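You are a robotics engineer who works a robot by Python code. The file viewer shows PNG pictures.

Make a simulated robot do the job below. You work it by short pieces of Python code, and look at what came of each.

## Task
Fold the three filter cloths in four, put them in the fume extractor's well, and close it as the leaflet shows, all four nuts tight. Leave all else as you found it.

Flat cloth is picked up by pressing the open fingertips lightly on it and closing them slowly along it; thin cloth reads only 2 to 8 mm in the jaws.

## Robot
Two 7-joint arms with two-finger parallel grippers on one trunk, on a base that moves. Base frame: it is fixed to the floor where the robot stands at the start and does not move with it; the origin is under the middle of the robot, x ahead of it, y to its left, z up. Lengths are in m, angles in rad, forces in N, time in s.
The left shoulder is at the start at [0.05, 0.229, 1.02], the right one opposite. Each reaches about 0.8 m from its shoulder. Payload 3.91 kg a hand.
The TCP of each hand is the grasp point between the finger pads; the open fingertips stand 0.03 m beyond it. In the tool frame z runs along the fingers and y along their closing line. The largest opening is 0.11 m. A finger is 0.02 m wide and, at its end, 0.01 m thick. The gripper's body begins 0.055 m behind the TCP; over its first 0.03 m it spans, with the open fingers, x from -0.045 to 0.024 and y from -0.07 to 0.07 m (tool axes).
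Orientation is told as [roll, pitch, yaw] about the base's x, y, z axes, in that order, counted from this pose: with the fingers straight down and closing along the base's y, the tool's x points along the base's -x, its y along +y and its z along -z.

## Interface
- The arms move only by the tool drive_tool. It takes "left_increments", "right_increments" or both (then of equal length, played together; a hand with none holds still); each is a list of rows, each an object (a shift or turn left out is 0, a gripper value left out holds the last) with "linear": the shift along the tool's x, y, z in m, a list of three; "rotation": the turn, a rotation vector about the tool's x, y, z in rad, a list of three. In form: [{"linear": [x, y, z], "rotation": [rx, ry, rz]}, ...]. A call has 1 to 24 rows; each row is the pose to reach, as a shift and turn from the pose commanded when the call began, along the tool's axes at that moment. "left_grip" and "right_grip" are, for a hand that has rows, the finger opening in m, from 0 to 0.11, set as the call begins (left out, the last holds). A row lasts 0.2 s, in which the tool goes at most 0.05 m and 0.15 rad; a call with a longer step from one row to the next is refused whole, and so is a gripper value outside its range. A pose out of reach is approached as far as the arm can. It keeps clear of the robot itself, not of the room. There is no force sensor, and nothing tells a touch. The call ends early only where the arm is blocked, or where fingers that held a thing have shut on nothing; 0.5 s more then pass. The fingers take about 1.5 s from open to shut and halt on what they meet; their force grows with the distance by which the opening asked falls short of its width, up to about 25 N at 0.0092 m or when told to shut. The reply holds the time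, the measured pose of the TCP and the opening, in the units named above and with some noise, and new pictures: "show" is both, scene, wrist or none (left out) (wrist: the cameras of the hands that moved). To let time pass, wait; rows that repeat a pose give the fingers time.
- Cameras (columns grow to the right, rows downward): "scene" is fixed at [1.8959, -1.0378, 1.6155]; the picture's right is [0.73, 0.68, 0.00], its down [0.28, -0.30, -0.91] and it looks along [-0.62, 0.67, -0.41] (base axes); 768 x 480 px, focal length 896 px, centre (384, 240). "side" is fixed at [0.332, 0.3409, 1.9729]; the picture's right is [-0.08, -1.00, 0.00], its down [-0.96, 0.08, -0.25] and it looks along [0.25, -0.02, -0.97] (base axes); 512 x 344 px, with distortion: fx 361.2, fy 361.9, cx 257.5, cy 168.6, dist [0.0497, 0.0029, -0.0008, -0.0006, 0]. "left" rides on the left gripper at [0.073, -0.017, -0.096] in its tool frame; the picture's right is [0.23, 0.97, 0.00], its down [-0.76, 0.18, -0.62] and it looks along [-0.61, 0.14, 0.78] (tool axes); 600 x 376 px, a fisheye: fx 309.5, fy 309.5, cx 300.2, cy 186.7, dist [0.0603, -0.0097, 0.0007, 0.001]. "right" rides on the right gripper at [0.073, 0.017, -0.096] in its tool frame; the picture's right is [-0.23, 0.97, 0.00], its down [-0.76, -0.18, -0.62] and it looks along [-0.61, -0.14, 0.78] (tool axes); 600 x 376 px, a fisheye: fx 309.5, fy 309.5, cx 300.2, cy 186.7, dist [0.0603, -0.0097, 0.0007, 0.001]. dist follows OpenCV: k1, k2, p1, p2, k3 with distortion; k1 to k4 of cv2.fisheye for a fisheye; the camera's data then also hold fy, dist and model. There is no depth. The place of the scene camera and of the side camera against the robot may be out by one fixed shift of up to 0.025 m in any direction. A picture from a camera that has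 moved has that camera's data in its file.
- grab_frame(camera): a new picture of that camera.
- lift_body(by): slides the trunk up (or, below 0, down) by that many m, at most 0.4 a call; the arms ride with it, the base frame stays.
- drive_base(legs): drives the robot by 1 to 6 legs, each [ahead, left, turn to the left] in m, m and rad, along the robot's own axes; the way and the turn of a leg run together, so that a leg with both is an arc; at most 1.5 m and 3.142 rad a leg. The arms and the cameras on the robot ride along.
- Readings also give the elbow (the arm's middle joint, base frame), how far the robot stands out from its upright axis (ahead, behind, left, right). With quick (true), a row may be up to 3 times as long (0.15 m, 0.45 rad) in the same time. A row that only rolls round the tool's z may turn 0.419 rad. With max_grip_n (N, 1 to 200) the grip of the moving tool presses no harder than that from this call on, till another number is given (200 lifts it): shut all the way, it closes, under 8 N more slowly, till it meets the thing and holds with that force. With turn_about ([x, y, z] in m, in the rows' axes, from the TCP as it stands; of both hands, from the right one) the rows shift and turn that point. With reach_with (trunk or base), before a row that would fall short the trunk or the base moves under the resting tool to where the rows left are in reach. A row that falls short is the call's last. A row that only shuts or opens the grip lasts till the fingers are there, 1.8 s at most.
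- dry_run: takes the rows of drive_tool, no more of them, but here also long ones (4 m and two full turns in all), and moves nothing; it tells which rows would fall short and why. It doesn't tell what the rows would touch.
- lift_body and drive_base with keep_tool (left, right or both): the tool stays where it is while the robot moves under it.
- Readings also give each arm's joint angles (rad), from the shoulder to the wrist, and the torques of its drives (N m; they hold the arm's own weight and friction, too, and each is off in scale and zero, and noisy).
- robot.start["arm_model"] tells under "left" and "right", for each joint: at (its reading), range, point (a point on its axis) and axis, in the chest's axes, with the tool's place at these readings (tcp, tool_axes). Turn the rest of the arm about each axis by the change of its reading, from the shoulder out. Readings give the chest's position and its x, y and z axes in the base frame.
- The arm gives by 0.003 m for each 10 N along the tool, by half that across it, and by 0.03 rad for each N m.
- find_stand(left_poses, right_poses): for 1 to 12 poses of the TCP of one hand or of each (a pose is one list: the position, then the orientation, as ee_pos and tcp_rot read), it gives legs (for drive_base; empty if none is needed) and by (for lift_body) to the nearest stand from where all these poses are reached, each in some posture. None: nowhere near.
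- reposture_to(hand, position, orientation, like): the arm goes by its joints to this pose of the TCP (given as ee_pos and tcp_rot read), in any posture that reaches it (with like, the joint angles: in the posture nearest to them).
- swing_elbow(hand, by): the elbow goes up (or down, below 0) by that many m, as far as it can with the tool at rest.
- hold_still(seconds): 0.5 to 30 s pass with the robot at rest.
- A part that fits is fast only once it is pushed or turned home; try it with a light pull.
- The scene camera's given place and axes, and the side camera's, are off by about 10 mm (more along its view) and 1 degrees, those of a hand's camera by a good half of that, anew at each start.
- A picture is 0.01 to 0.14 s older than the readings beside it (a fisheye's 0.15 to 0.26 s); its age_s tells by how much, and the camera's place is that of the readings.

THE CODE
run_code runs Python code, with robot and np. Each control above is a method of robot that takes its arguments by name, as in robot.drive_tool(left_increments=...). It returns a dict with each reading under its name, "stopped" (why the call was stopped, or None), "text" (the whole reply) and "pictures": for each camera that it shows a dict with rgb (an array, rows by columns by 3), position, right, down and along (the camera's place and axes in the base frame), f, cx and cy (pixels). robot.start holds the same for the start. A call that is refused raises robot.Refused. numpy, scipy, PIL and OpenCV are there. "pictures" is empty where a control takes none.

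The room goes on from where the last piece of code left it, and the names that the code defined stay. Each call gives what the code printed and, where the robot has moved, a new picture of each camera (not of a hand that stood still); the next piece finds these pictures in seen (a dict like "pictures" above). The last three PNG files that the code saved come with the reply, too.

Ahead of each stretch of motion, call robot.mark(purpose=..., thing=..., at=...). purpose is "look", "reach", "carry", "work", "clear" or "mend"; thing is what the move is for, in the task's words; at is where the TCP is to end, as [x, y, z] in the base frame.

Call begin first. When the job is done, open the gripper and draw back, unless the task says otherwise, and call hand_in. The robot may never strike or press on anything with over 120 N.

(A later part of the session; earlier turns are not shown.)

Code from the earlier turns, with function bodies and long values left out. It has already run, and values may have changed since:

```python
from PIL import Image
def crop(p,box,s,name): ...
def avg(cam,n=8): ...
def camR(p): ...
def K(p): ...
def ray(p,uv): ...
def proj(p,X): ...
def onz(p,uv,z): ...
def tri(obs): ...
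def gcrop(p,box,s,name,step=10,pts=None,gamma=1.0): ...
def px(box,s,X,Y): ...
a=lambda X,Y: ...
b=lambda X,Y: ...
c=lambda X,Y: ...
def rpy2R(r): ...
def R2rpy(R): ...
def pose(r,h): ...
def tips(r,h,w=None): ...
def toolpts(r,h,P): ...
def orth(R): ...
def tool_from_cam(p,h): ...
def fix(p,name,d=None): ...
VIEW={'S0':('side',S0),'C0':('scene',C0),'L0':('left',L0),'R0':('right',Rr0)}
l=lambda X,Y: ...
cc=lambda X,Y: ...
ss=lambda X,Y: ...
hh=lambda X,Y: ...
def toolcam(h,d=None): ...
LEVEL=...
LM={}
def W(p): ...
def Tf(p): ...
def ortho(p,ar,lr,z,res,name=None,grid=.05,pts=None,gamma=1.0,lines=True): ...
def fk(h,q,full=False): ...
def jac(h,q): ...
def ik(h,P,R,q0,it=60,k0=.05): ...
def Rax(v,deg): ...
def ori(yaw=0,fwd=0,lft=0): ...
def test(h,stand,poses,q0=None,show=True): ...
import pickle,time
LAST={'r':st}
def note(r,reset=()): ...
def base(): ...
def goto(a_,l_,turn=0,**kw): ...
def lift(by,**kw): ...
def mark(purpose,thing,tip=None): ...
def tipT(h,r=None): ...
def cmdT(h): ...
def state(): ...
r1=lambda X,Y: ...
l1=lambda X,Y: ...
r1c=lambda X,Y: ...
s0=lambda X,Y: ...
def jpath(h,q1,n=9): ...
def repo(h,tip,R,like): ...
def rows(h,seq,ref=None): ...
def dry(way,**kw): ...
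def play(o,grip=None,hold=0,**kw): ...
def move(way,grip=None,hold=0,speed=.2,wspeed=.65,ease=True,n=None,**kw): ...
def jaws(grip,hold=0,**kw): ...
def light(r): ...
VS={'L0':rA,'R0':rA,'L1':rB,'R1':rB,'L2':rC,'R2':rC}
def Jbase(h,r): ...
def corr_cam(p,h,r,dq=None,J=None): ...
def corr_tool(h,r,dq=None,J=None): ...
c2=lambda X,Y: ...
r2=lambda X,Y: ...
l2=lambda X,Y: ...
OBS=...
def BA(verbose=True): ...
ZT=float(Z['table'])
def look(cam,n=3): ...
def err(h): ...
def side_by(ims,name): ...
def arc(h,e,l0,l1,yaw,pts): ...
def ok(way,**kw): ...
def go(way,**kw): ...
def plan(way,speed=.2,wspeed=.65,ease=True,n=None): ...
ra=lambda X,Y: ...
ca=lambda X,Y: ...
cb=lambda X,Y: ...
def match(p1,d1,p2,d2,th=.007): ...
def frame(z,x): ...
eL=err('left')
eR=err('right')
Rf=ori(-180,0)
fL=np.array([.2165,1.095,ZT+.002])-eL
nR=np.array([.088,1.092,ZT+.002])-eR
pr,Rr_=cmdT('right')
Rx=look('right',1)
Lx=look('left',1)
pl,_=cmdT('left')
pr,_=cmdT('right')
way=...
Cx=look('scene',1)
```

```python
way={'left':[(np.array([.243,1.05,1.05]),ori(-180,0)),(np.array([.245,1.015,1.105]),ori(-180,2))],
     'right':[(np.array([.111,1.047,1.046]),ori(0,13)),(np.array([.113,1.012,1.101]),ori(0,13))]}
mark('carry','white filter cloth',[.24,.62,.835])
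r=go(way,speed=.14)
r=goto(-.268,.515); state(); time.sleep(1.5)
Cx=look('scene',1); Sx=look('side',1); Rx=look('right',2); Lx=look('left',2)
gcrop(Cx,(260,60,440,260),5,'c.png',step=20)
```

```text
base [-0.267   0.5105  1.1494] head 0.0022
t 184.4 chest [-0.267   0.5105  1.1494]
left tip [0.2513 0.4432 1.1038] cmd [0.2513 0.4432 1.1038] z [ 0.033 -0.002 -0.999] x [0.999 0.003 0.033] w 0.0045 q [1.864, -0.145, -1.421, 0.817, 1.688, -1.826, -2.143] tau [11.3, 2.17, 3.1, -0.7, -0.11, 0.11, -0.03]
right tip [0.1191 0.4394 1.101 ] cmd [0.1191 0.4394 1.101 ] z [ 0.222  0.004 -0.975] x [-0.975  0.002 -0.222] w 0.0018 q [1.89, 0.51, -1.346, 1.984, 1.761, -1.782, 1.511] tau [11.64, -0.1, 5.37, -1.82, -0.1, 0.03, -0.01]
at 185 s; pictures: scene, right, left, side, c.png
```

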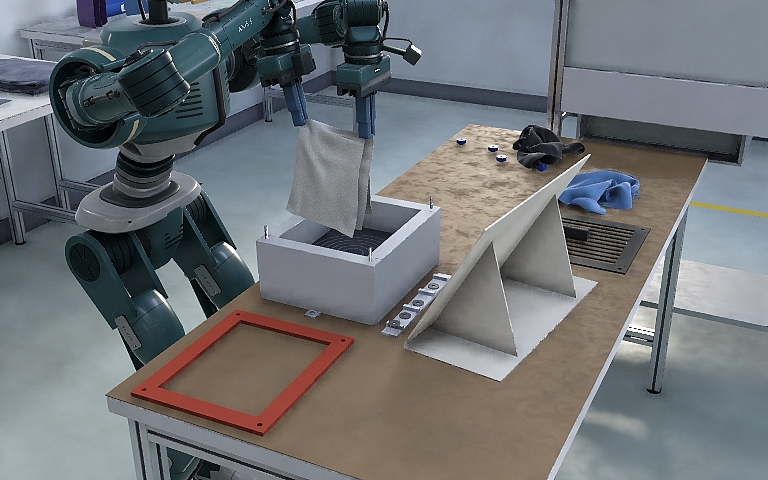

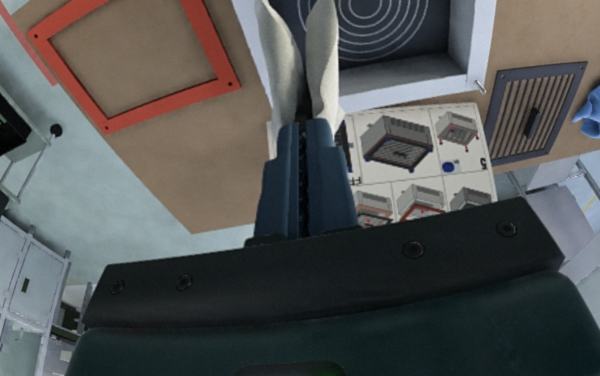

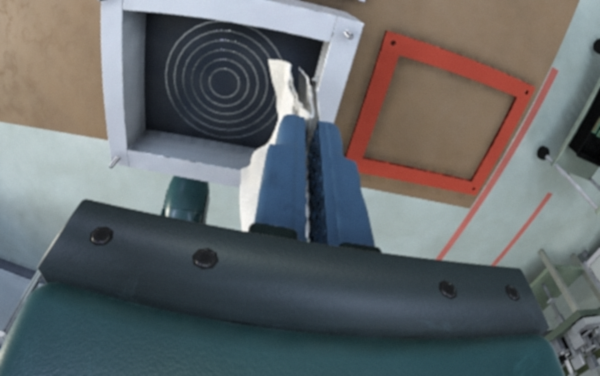

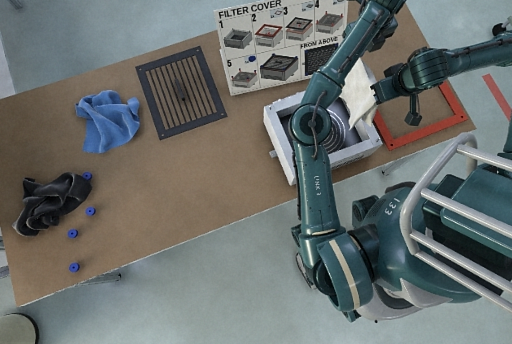

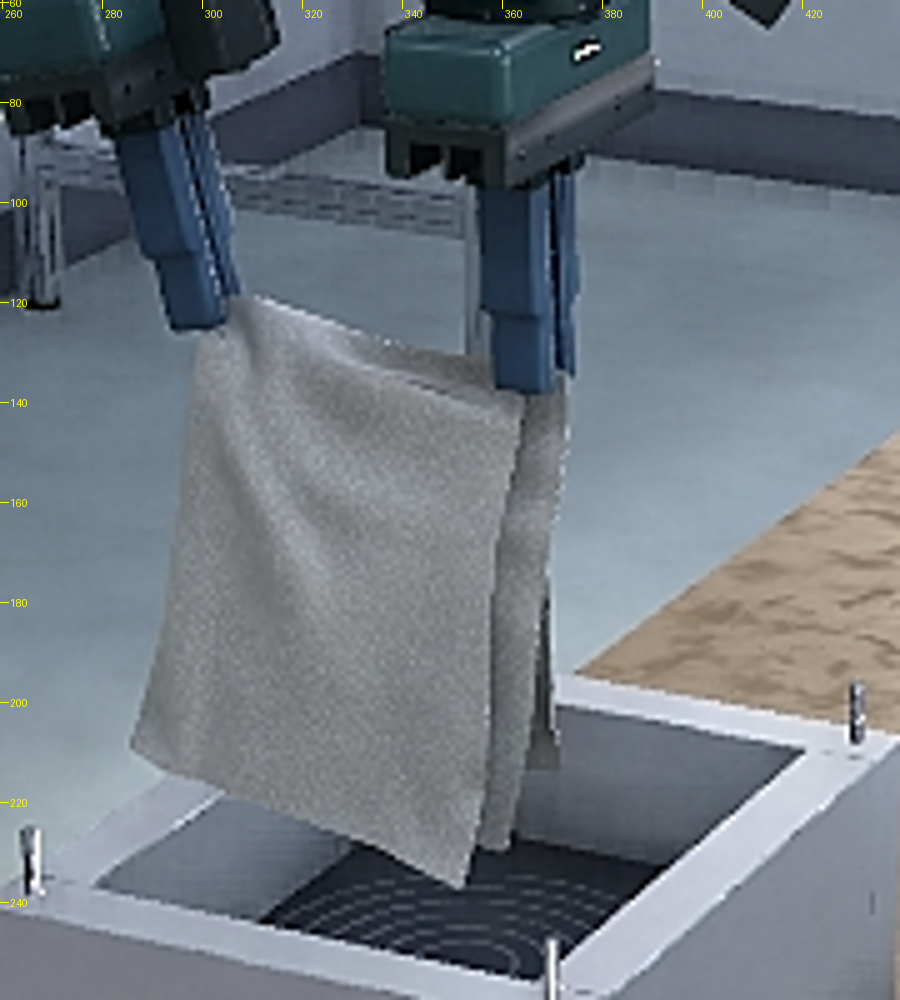

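```python
L3=avg('left',3); R3=avg('right',3); rD=light(LAST['r'])
allp=np.array(list(LM.values()))
gcrop(L3,(90,0,550,210),3.4,'a.png',step=20,pts=proj(Lx,allp))
gcrop(R3,(0,0,600,180),2.6,'b.png',step=20,pts=proj(Rx,allp))
Image.fromarray(R3['rgb']).crop((335,95,505,230)).rotate(180).resize((1190,945),Image.LANCZOS).save('c.png')
```

```text
at 185 s; pictures: a.png, b.png, c.png
```

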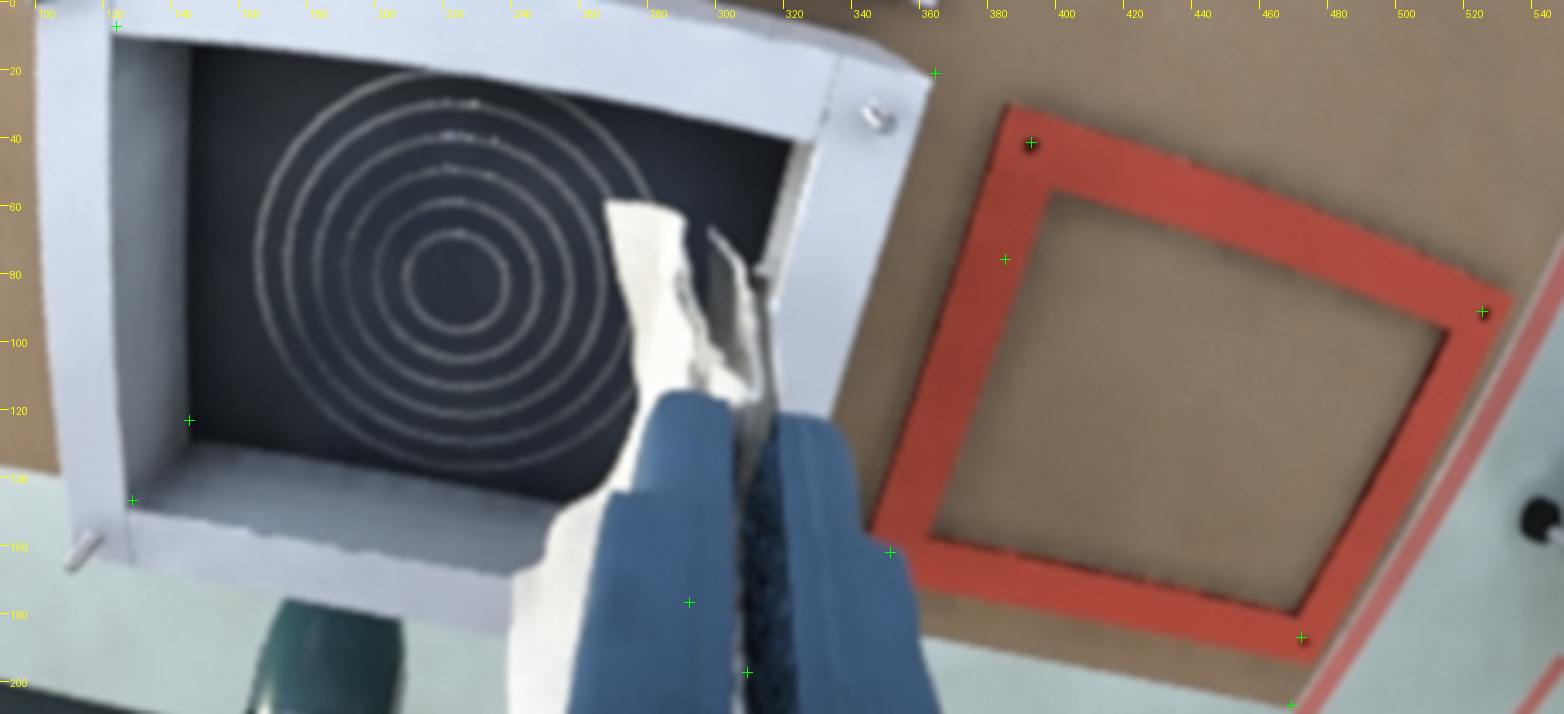

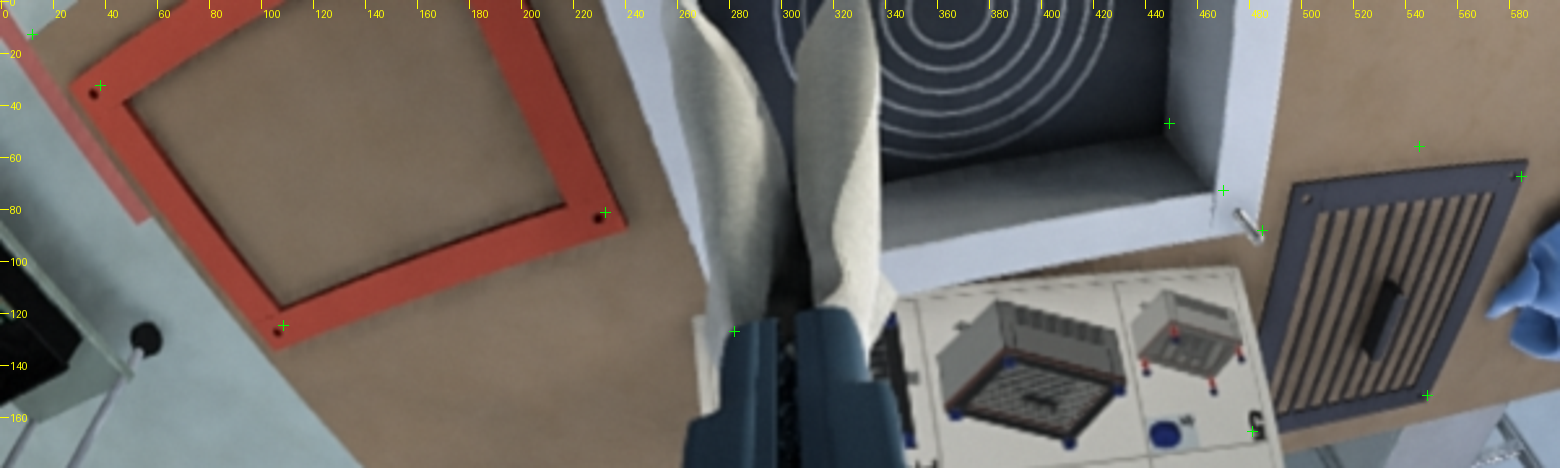

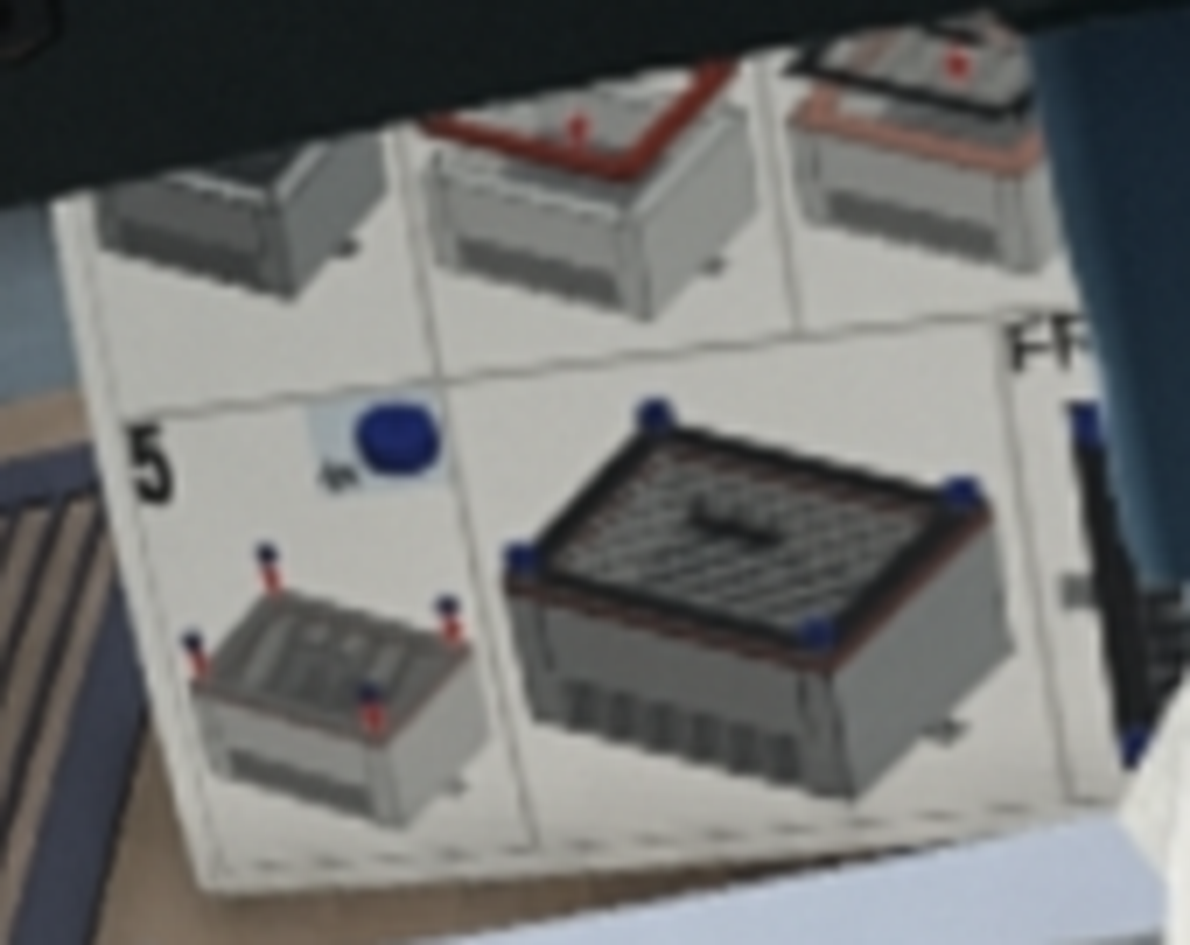

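```python
VIEW['L3']=('left',L3); VIEW['R3']=('right',R3); VS['L3']=VS['R3']=rD
l3=lambda X,Y:px((90,0),3.4,X,Y); r3=lambda X,Y:px((0,0),2.6,X,Y)
OBS+=[('L3','g_hole_FL',l3(1030,145),.5),('L3','g_hole_FR',l3(1483,314),.5),('L3','g_hole_NR',l3(1303,641),.6),('L3','box_top_FR',l3(932,82),.7),('L3','box_in_FL',l3(109,33),.7),('L3','box_in_NL',l3(127,510),.7),
('L3','box_in_FR',l3(816,143),.7),('S0','box_in_FR',a(565,222),.5),('L3','floor_NL',l3(189,440),.8),('C0','floor_NL',b(601,316),.5),
('R3','g_hole_FL',r3(599,218),.5),('R3','g_hole_FR',r3(278,332),.5),('R3','g_hole_NR',r3(94,94),.5),('R3','box_in_FL',r3(1215,192),.7),('R3','grilleNR_hole',r3(1308,200),.6),('S0','grilleNR_hole',s0(1000,379),.4)]
LEVEL['box']['box_in_FR']=0; LEVEL['table']['grilleNR_hole']=.003
Z,E=BA(); ZT=float(Z['table'])
for k in LM:
    if k.startswith(('box','g_','floor','gril')): print(k,Tf(LM[k]))
Cx=look('scene',1); Rx=look('right',1); Lx=look('left',1); Sx=look('side',1)
cq=lambda X,Y:px((260,60),5,X,Y)
for n,ob in dict(KR=[(Cx,cq(131,747)),(Rx,(257,0))],outR=[(Cx,cq(462,888)),(Lx,l3(758,272))],inR=[(Cx,cq(508,848)),(Lx,l3(710,228))],L=[(Cx,cq(560,768)),(Lx,l3(606,202))]).items():
    X,e=tri(ob); print(n,Tf(X),e)
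print(err('left'),err('right'))
```

```text
cost 33.24918298466723 {'table': np.float64(0.7596941458293353), 'box': np.float64(0.8832413363448303), 'nut': np.float64(0.7748265819866468)}
scene [-0.0046  0.0178  0.0303 -0.0047 -0.0045  0.0037]
side [-0.0008  0.0002  0.0137 -0.0049 -0.0004 -0.0028]
left [-0.0015  0.0032  0.0013 -0.0027 -0.0094 -0.0038]
right [-0.0029  0.0034 -0.0036 -0.0002 -0.0031  0.0063]
dqleft [-0.004  -0.0018 -0.0008  0.0015  0.0001  0.0035 -0.0043]
dqright [ 0.0054  0.001   0.0069 -0.0022 -0.0001  0.0088  0.0014]
[]
box_in_FL [0.2621 0.654  0.8832]
box_in_NL [0.0726 0.654  0.8834]
box_in_NR [0.0731 0.417  0.8833]
box_top_FL [0.2929 0.6835 0.8831]
box_top_FR [0.2913 0.3849 0.8835]
box_top_NR [0.0427 0.3851 0.8831]
g_hole_FL [0.2674 0.3089 0.766 ]
g_hole_FR [0.2708 0.0388 0.766 ]
g_hole_NL [0.0466 0.3059 0.7662]
g_hole_NR [0.0512 0.0361 0.7661]
grilleFL_hole [0.6408 1.0282 0.7626]
grilleFR_hole [0.6391 0.8103 0.7625]
box_bot_FL [0.2921 0.681  0.7594]
box_bot_NL [0.0434 0.6841 0.7596]
grilleNL_hole [0.3714 1.0303 0.7625]
box_in_FR [0.2618 0.4154 0.8832]
floor_NL [0.073  0.6534 0.82  ]
grilleNR_hole [0.3705 0.8104 0.7625]
KR [0.0948 0.4173 0.9446] [0.0018, 0.0018]
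outR [0.2236 0.4264 0.9091] [0.0024, 0.0024]
inR [0.2352 0.4441 0.9196] [0.0007, 0.0007]
L [0.2417 0.4745 0.9408] [0.0003, 0.0003]
[-0.0005 -0.0015 -0.0023] [0.0009 0.0025 0.0042]
at 185 s; pictures: none, as the robot has not moved
```

```python
eL=np.array([-.001,-.0015,-.002]); eR=np.array([.002,.002,.004])
pts=[(.385,1.085,2,12),(.385,1.055,2,11),(.44,1.012,1,9),(.52,.952,0,7),(.58,.897,0,5),(.612,.853,0,4),(.622,.838,0,4)]
way={'left':[(np.array([.243,l_,z])-eL,ori(-180,f)) for l_,z,f,g in pts],'right':[(np.array([.112,l_,z])-eR,ori(0,g)) for l_,z,f,g in pts]}
mark('carry','white filter cloth',way['left'][-1][0])
r=go(way,speed=.09); state()
Rx=look('right',1); Lx=look('left',1)
ortho(Rx,(.05,.29),(.39,.68),.828,.0003,'a.png',gamma=1.3)
ortho(Lx,(.05,.29),(.39,.68),.828,.0003,'c.png',gamma=1.3)
```

```text
t 190.7 chest [-0.2672  0.5107  1.1483]
left tip [0.2432 0.6244 0.8402] cmd [0.244  0.6235 0.84  ] z [-0.002  0.002 -1.   ] x [ 1.     0.004 -0.002] w 0.0045 q [1.414, 0.464, -1.618, 1.445, 1.447, -1.44, -2.149] tau [11.18, 0.07, 4.35, 0.51, -0.04, -0.07, 0.01]
right tip [0.1099 0.6201 0.8341] cmd [0.11  0.62  0.834] z [ 0.068 -0.    -0.998] x [-0.998  0.002 -0.068] w 0.0018 q [1.414, -0.065, -1.712, 1.522, 1.349, -1.438, 1.623] tau [12.39, -1.3, 5.85, 1.28, -0.13, 0.11, 0.02]
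at 191 s; pictures: scene, right, left, side, a.png, c.png
```

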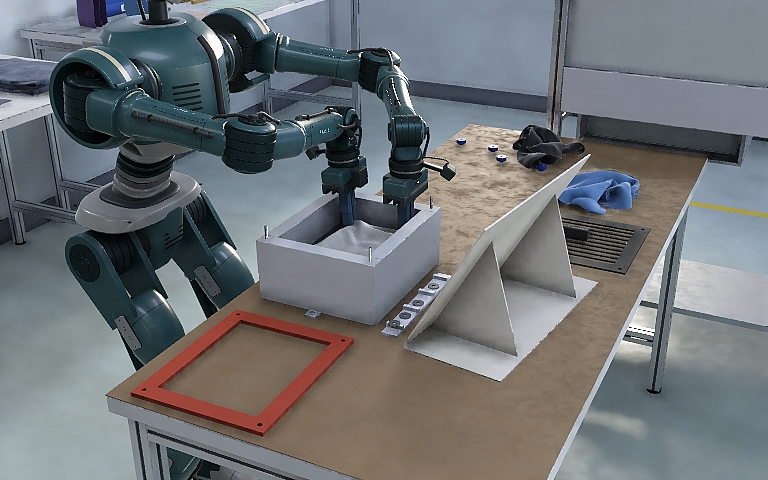

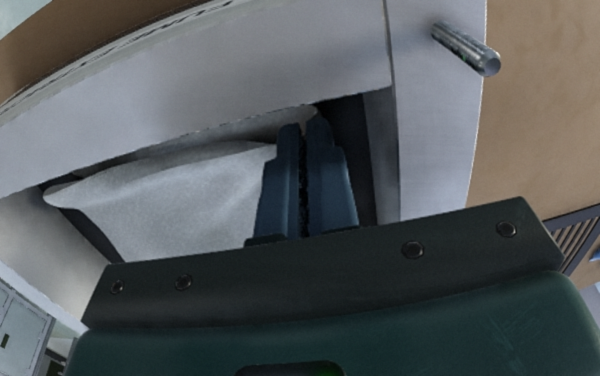

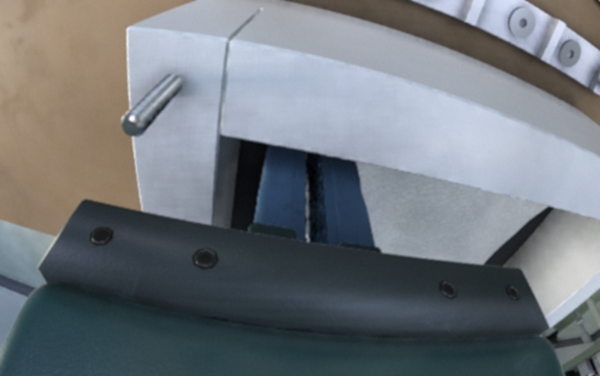

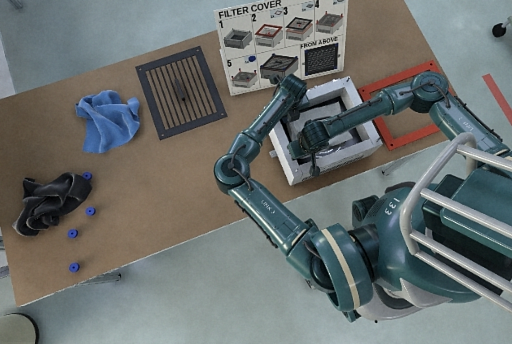

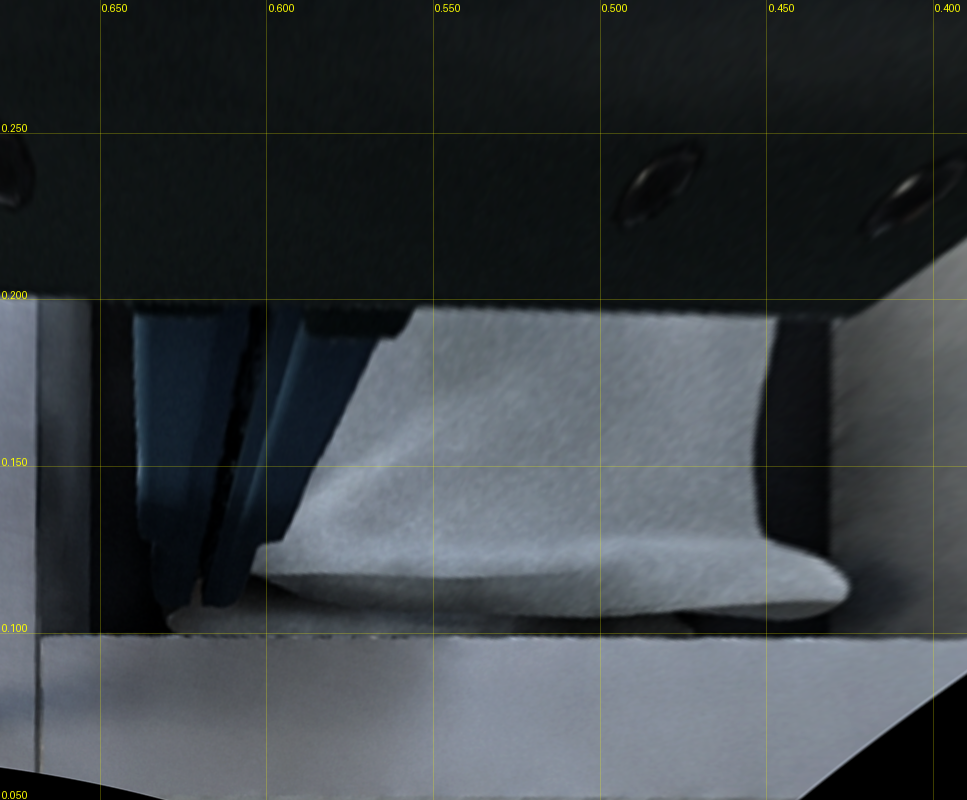

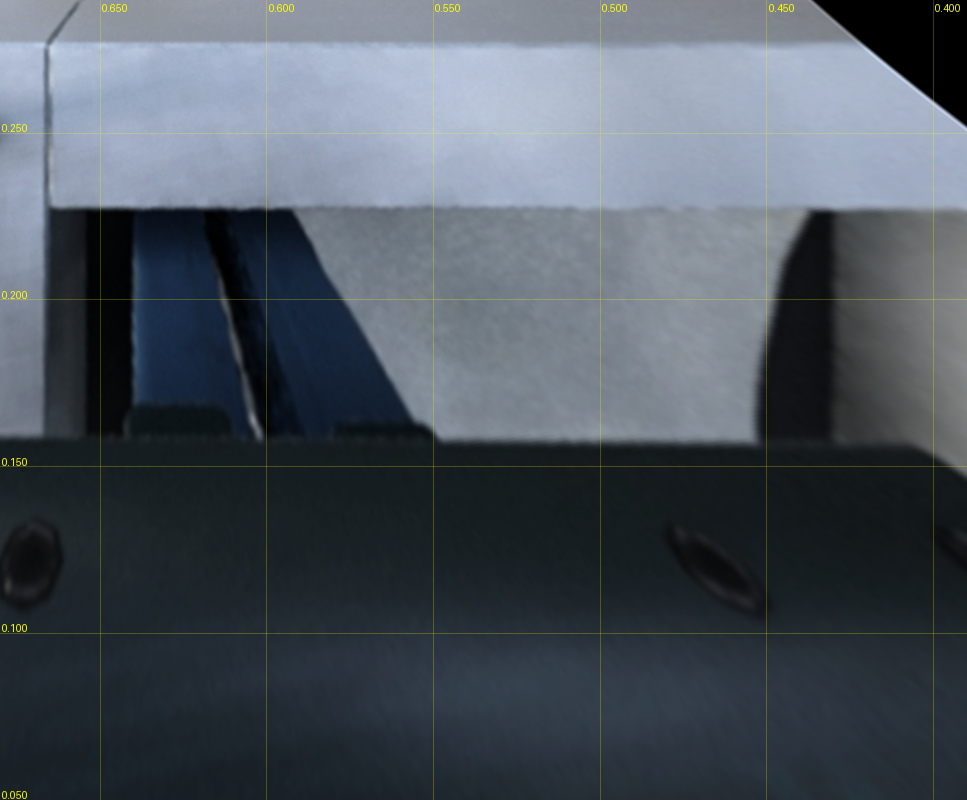

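```python
L4=avg('left',4); R4=avg('right',4); rE=light(LAST['r'])
VIEW['L4']=('left',L4); VIEW['R4']=('right',R4); VS['L4']=VS['R4']=rE
pl,Rl_=cmdT('left'); pr,Rr_=cmdT('right')
way={'left':[(pl+[0,-.001,.006],Rl_),(pl+[0,-.002,.04],Rl_),(pl+[0.0,-.01,.10],Rl_),(np.array([.27,.60,.99]),ori(-170,0))],
     'right':[(pr+[0,-.001,.006],Rr_),(pr+[0,-.002,.04],Rr_),(pr+[0,-.02,.10],Rr_),(np.array([.10,.48,.99]),ori(10,4))]}
mark('clear','white filter cloth',way['left'][-1][0])
r=go(way,grip=.02,speed=[.012,.06,.12,.18]); state()
Rx=look('right',2); Lx=look('left',2)
ortho(Rx,(.05,.29),(.39,.68),.828,.0003,'a.png',gamma=1.3)
ortho(Lx,(.05,.29),(.39,.68),.828,.0003,'c.png',gamma=1.3)
gcrop(L4,(400,0,600,120),7,'b.png',step=20)
```

```text
t 194.0 chest [-0.2671  0.5109  1.1497]
left tip [0.2698 0.601  0.9902] cmd [0.27 0.6  0.99] z [-0.001 -0.004 -1.   ] x [ 0.984  0.177 -0.002] w 0.0195 q [1.658, 0.358, -1.511, 1.295, 1.628, -1.677, -2.023] tau [11.5, -0.24, 4.11, -0.18, -0.11, 0.09, -0.07]
right tip [0.0996 0.4798 0.9902] cmd [0.1  0.48 0.99] z [ 0.069 -0.002 -0.998] x [-0.982 -0.175 -0.068] w 0.0198 q [1.646, 0.394, -1.447, 1.993, 1.627, -1.686, 1.429] tau [12.73, -0.09, 5.67, -0.57, 0.05, -0.09, 0.02]
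at 194 s; pictures: scene, right, left, side, a.png, c.png, b.png
```

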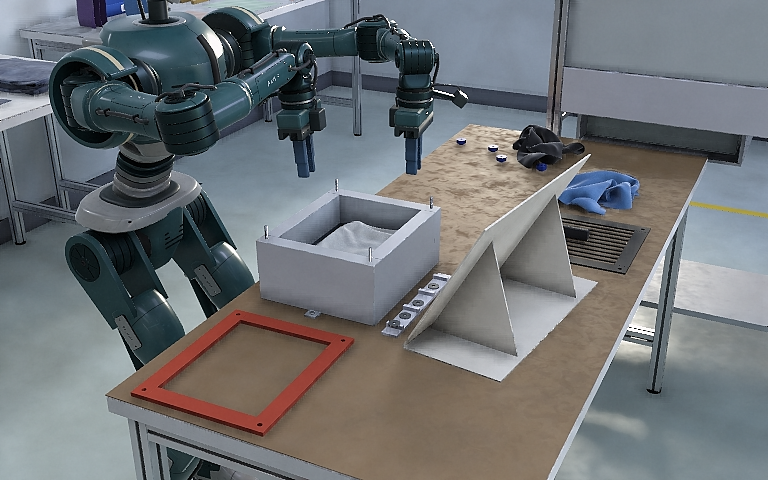

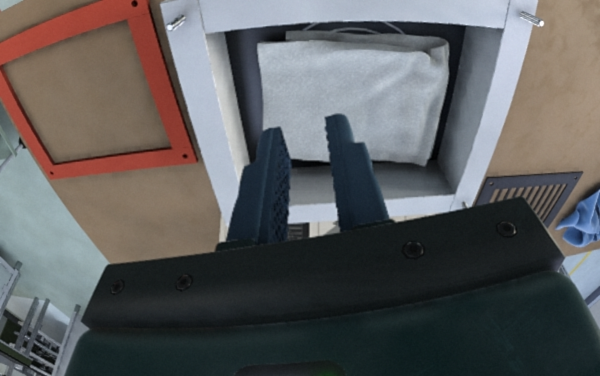

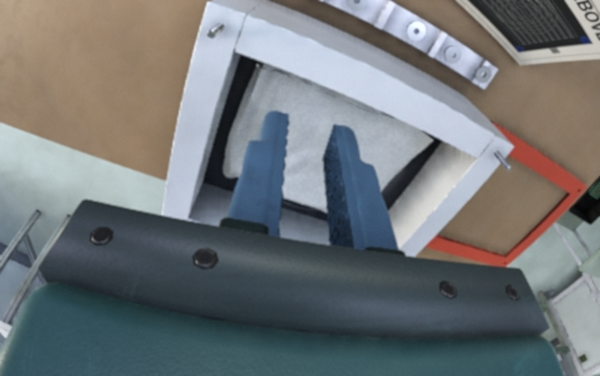

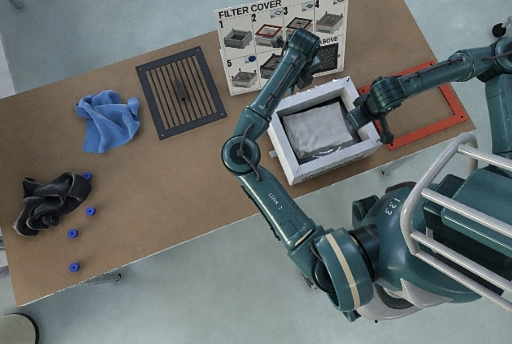

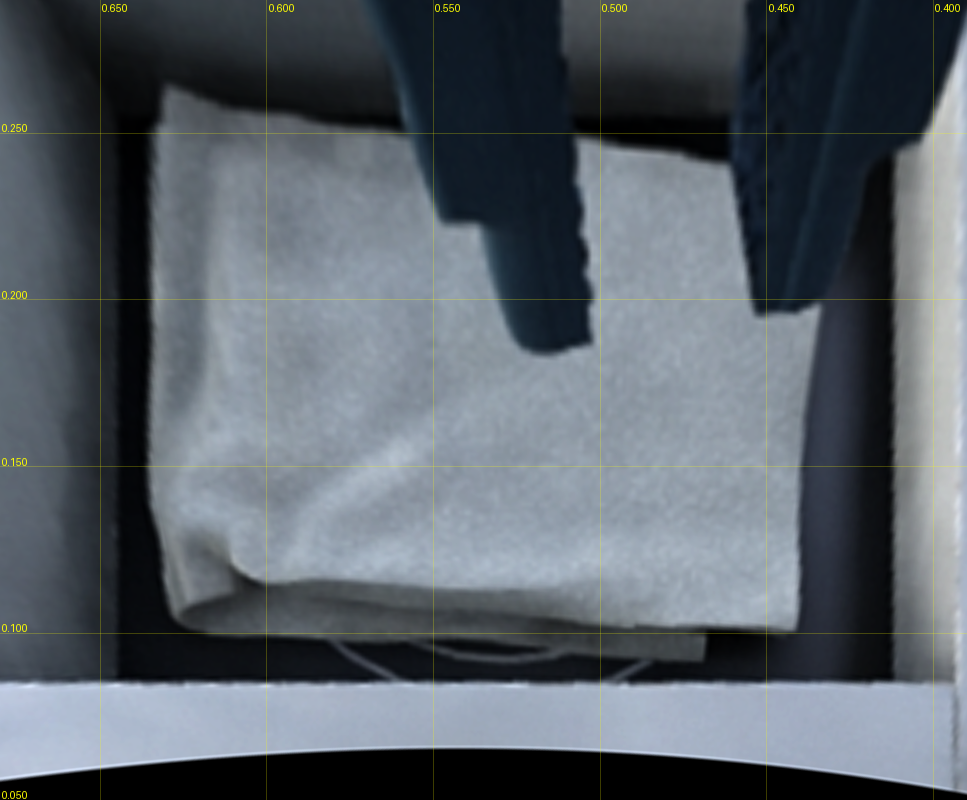

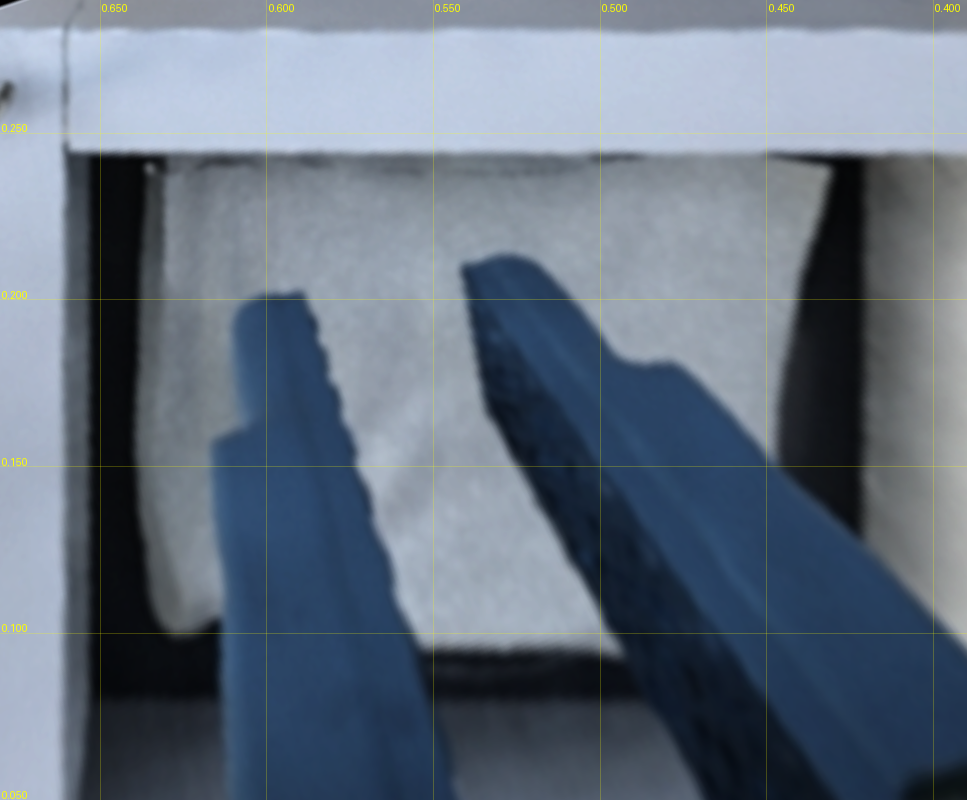

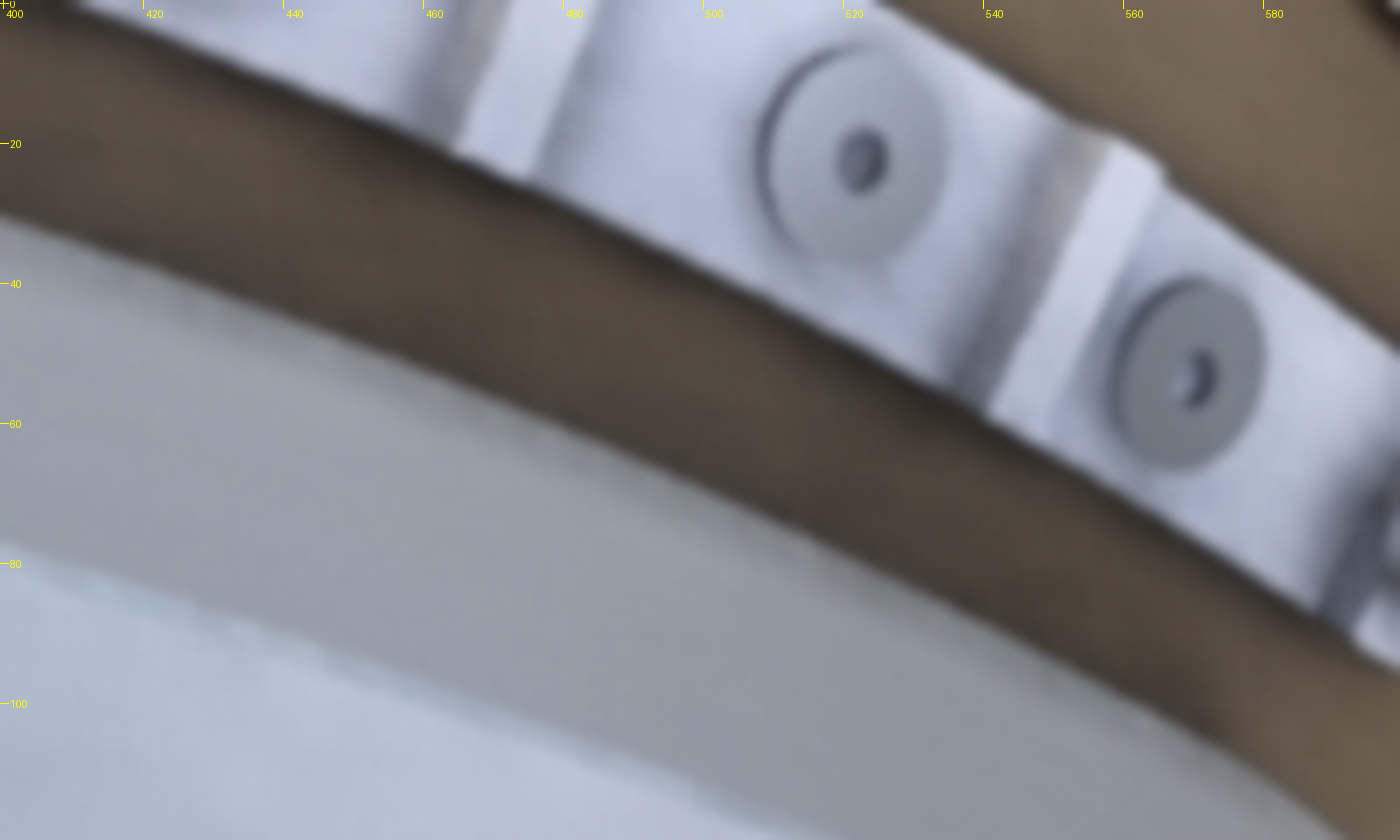

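```python
L5=avg('left',4); R5=avg('right',4); rF=light(LAST['r'])
VIEW['L5']=('left',L5); VIEW['R5']=('right',R5); VS['L5']=VS['R5']=rF
Sx=look('side',8); Cx=look('scene',8)
ortho(Sx,(.36,.65),(1.05,1.34),ZT+.015,.0003,'a.png',gamma=1.0)
gcrop(Cx,(550,160,650,222),14,'b.png')
c=Tf(LAST['r']['chest position'])
pts=[W([c[0]+x,c[1]-.13,z]) for x in(0,.1,.15,.2,.25) for z in(.4,.5,.6,.73,.76,.9,1.0,1.1)]
gcrop(Cx,(30,20,300,420),2.8,'c.png',step=50,pts=proj(Cx,pts))
```

```text
at 194 s; pictures: a.png, b.png, c.png
```

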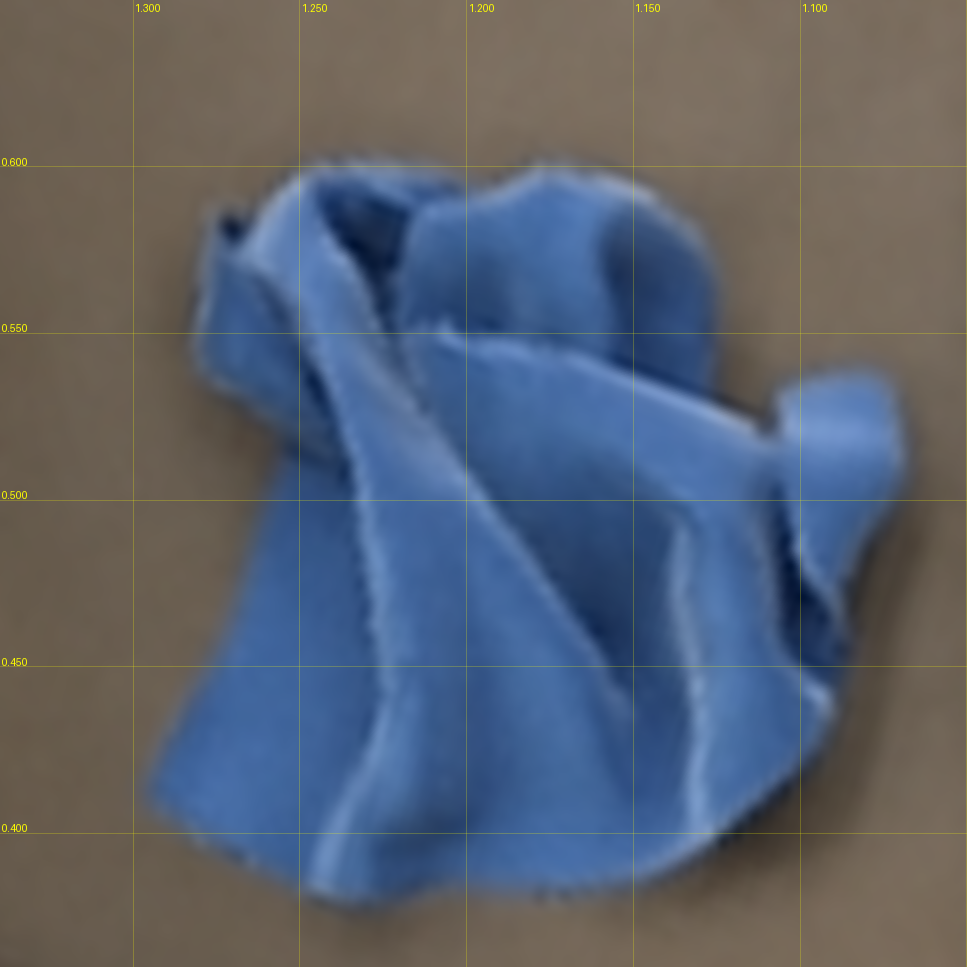

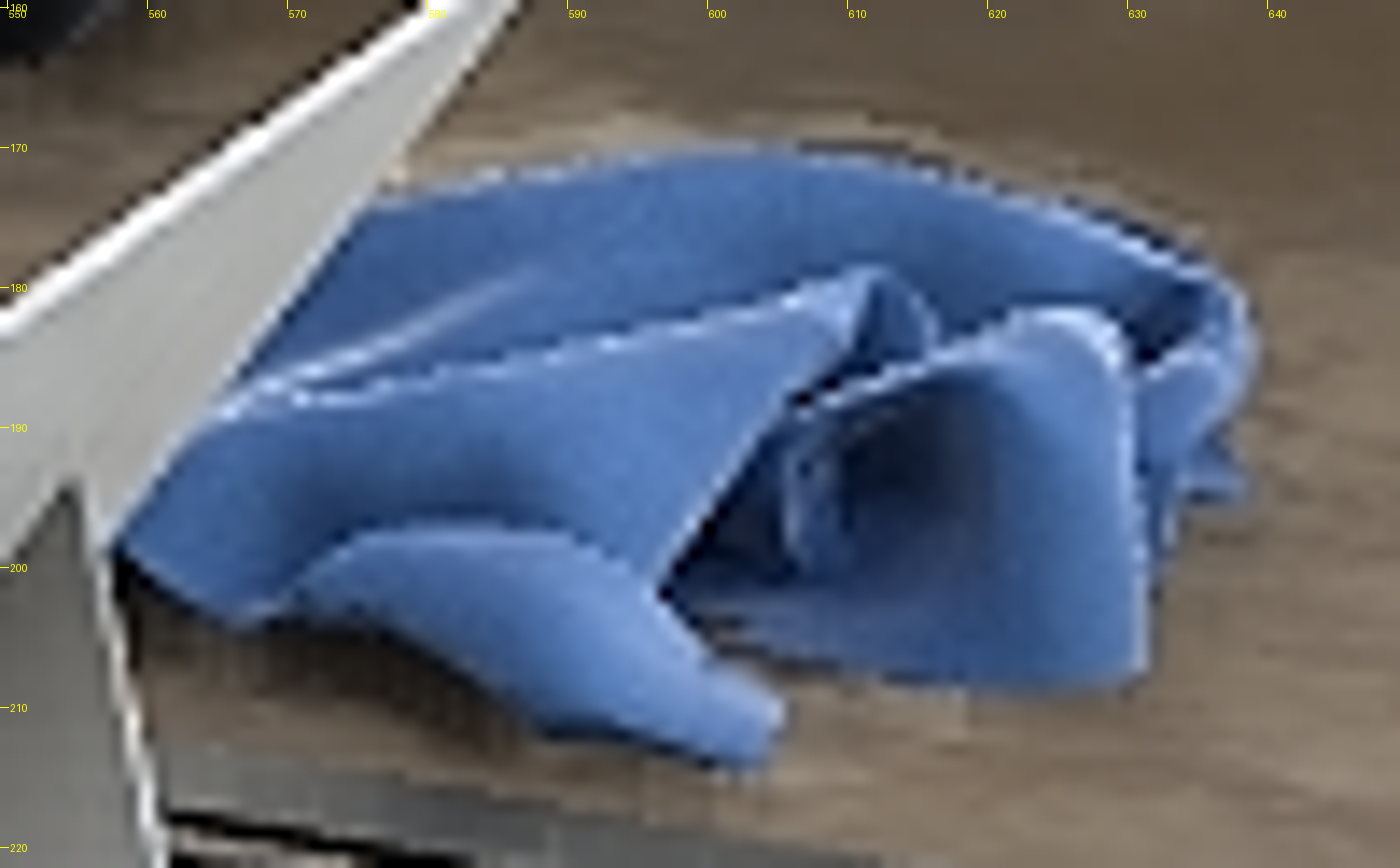

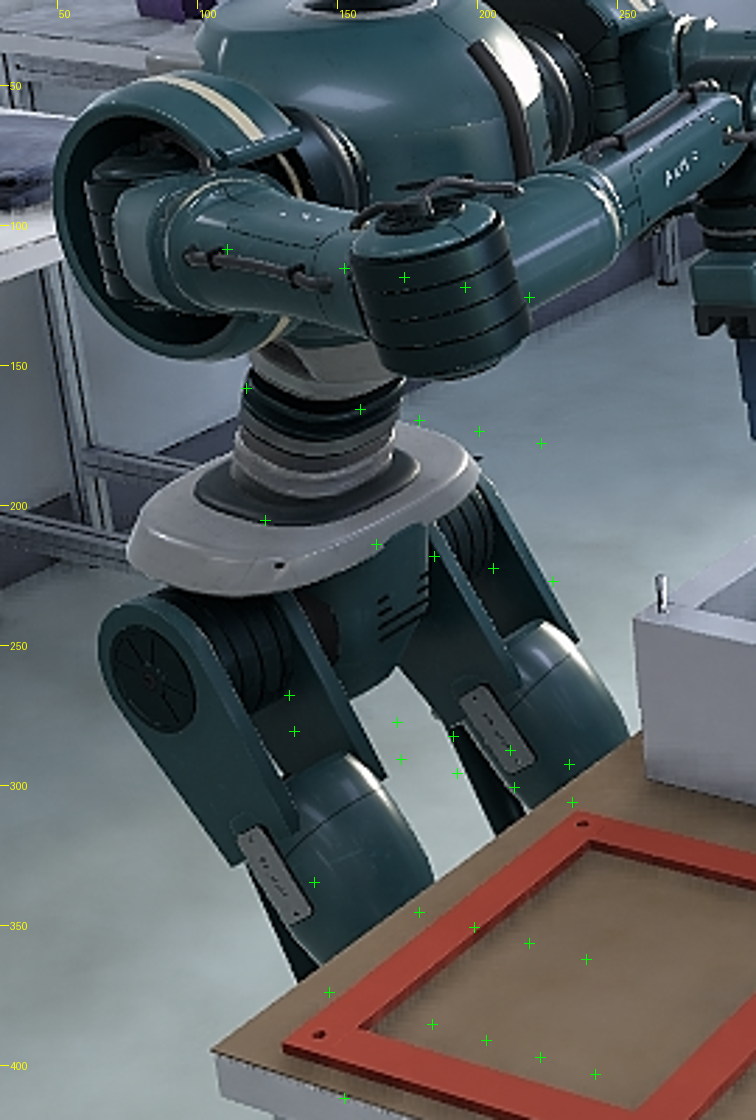

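```python
mark('reach','blue filter cloth',[.41,1.28,.76])
r=goto(-.175,1.19)
pl,Rl_=cmdT('left'); pr,Rr_=cmdT('right'); print(pl,pr)
way={'left':[(np.array([.38,1.29,.92]),ori(-135,3)),(np.array([.405,1.29,.85]),ori(-105,5))],
     'right':[(np.array([.34,1.11,.93]),ori(5,18)),(np.array([.47,1.085,.85]),ori(0,30))]}
r=go(way,grip=.05,speed=.2); state()
Rx=look('right',2); Lx=look('left',2)
gcrop(Rx,(180,20,480,240),5,'a.png',step=20)
ortho(Lx,(.36,.6),(1.1,1.34),ZT+.003,.0003,'b.png')
```

```text
base [-0.1744  1.1775  1.1496] head -0.0036
[0.3629 1.2643 0.9904] [0.1924 1.1447 0.9902]
t 202.6 chest [-0.1746  1.1771  1.1491]
left tip [0.4044 1.2892 0.8494] cmd [0.405 1.29  0.85 ] z [ 0.085 -0.001 -0.996] x [0.261 0.965 0.021] w 0.0504 q [1.442, 0.363, -1.618, 1.183, 1.431, -1.381, -0.993] tau [12.27, 0.3, 4.17, 0.43, -0.16, 0.08, -0.11]
right tip [0.4697 1.0844 0.8496] cmd [0.47  1.085 0.85 ] z [ 0.501 -0.004 -0.865] x [-0.865  0.001 -0.501] w 0.0498 q [1.398, 0.347, -1.653, 1.265, 0.986, -1.108, 1.087] tau [16.49, 0.65, 5.78, 1.14, -0.46, 0.23, 0.02]
at 203 s; pictures: scene, right, left, side, a.png, b.png
```

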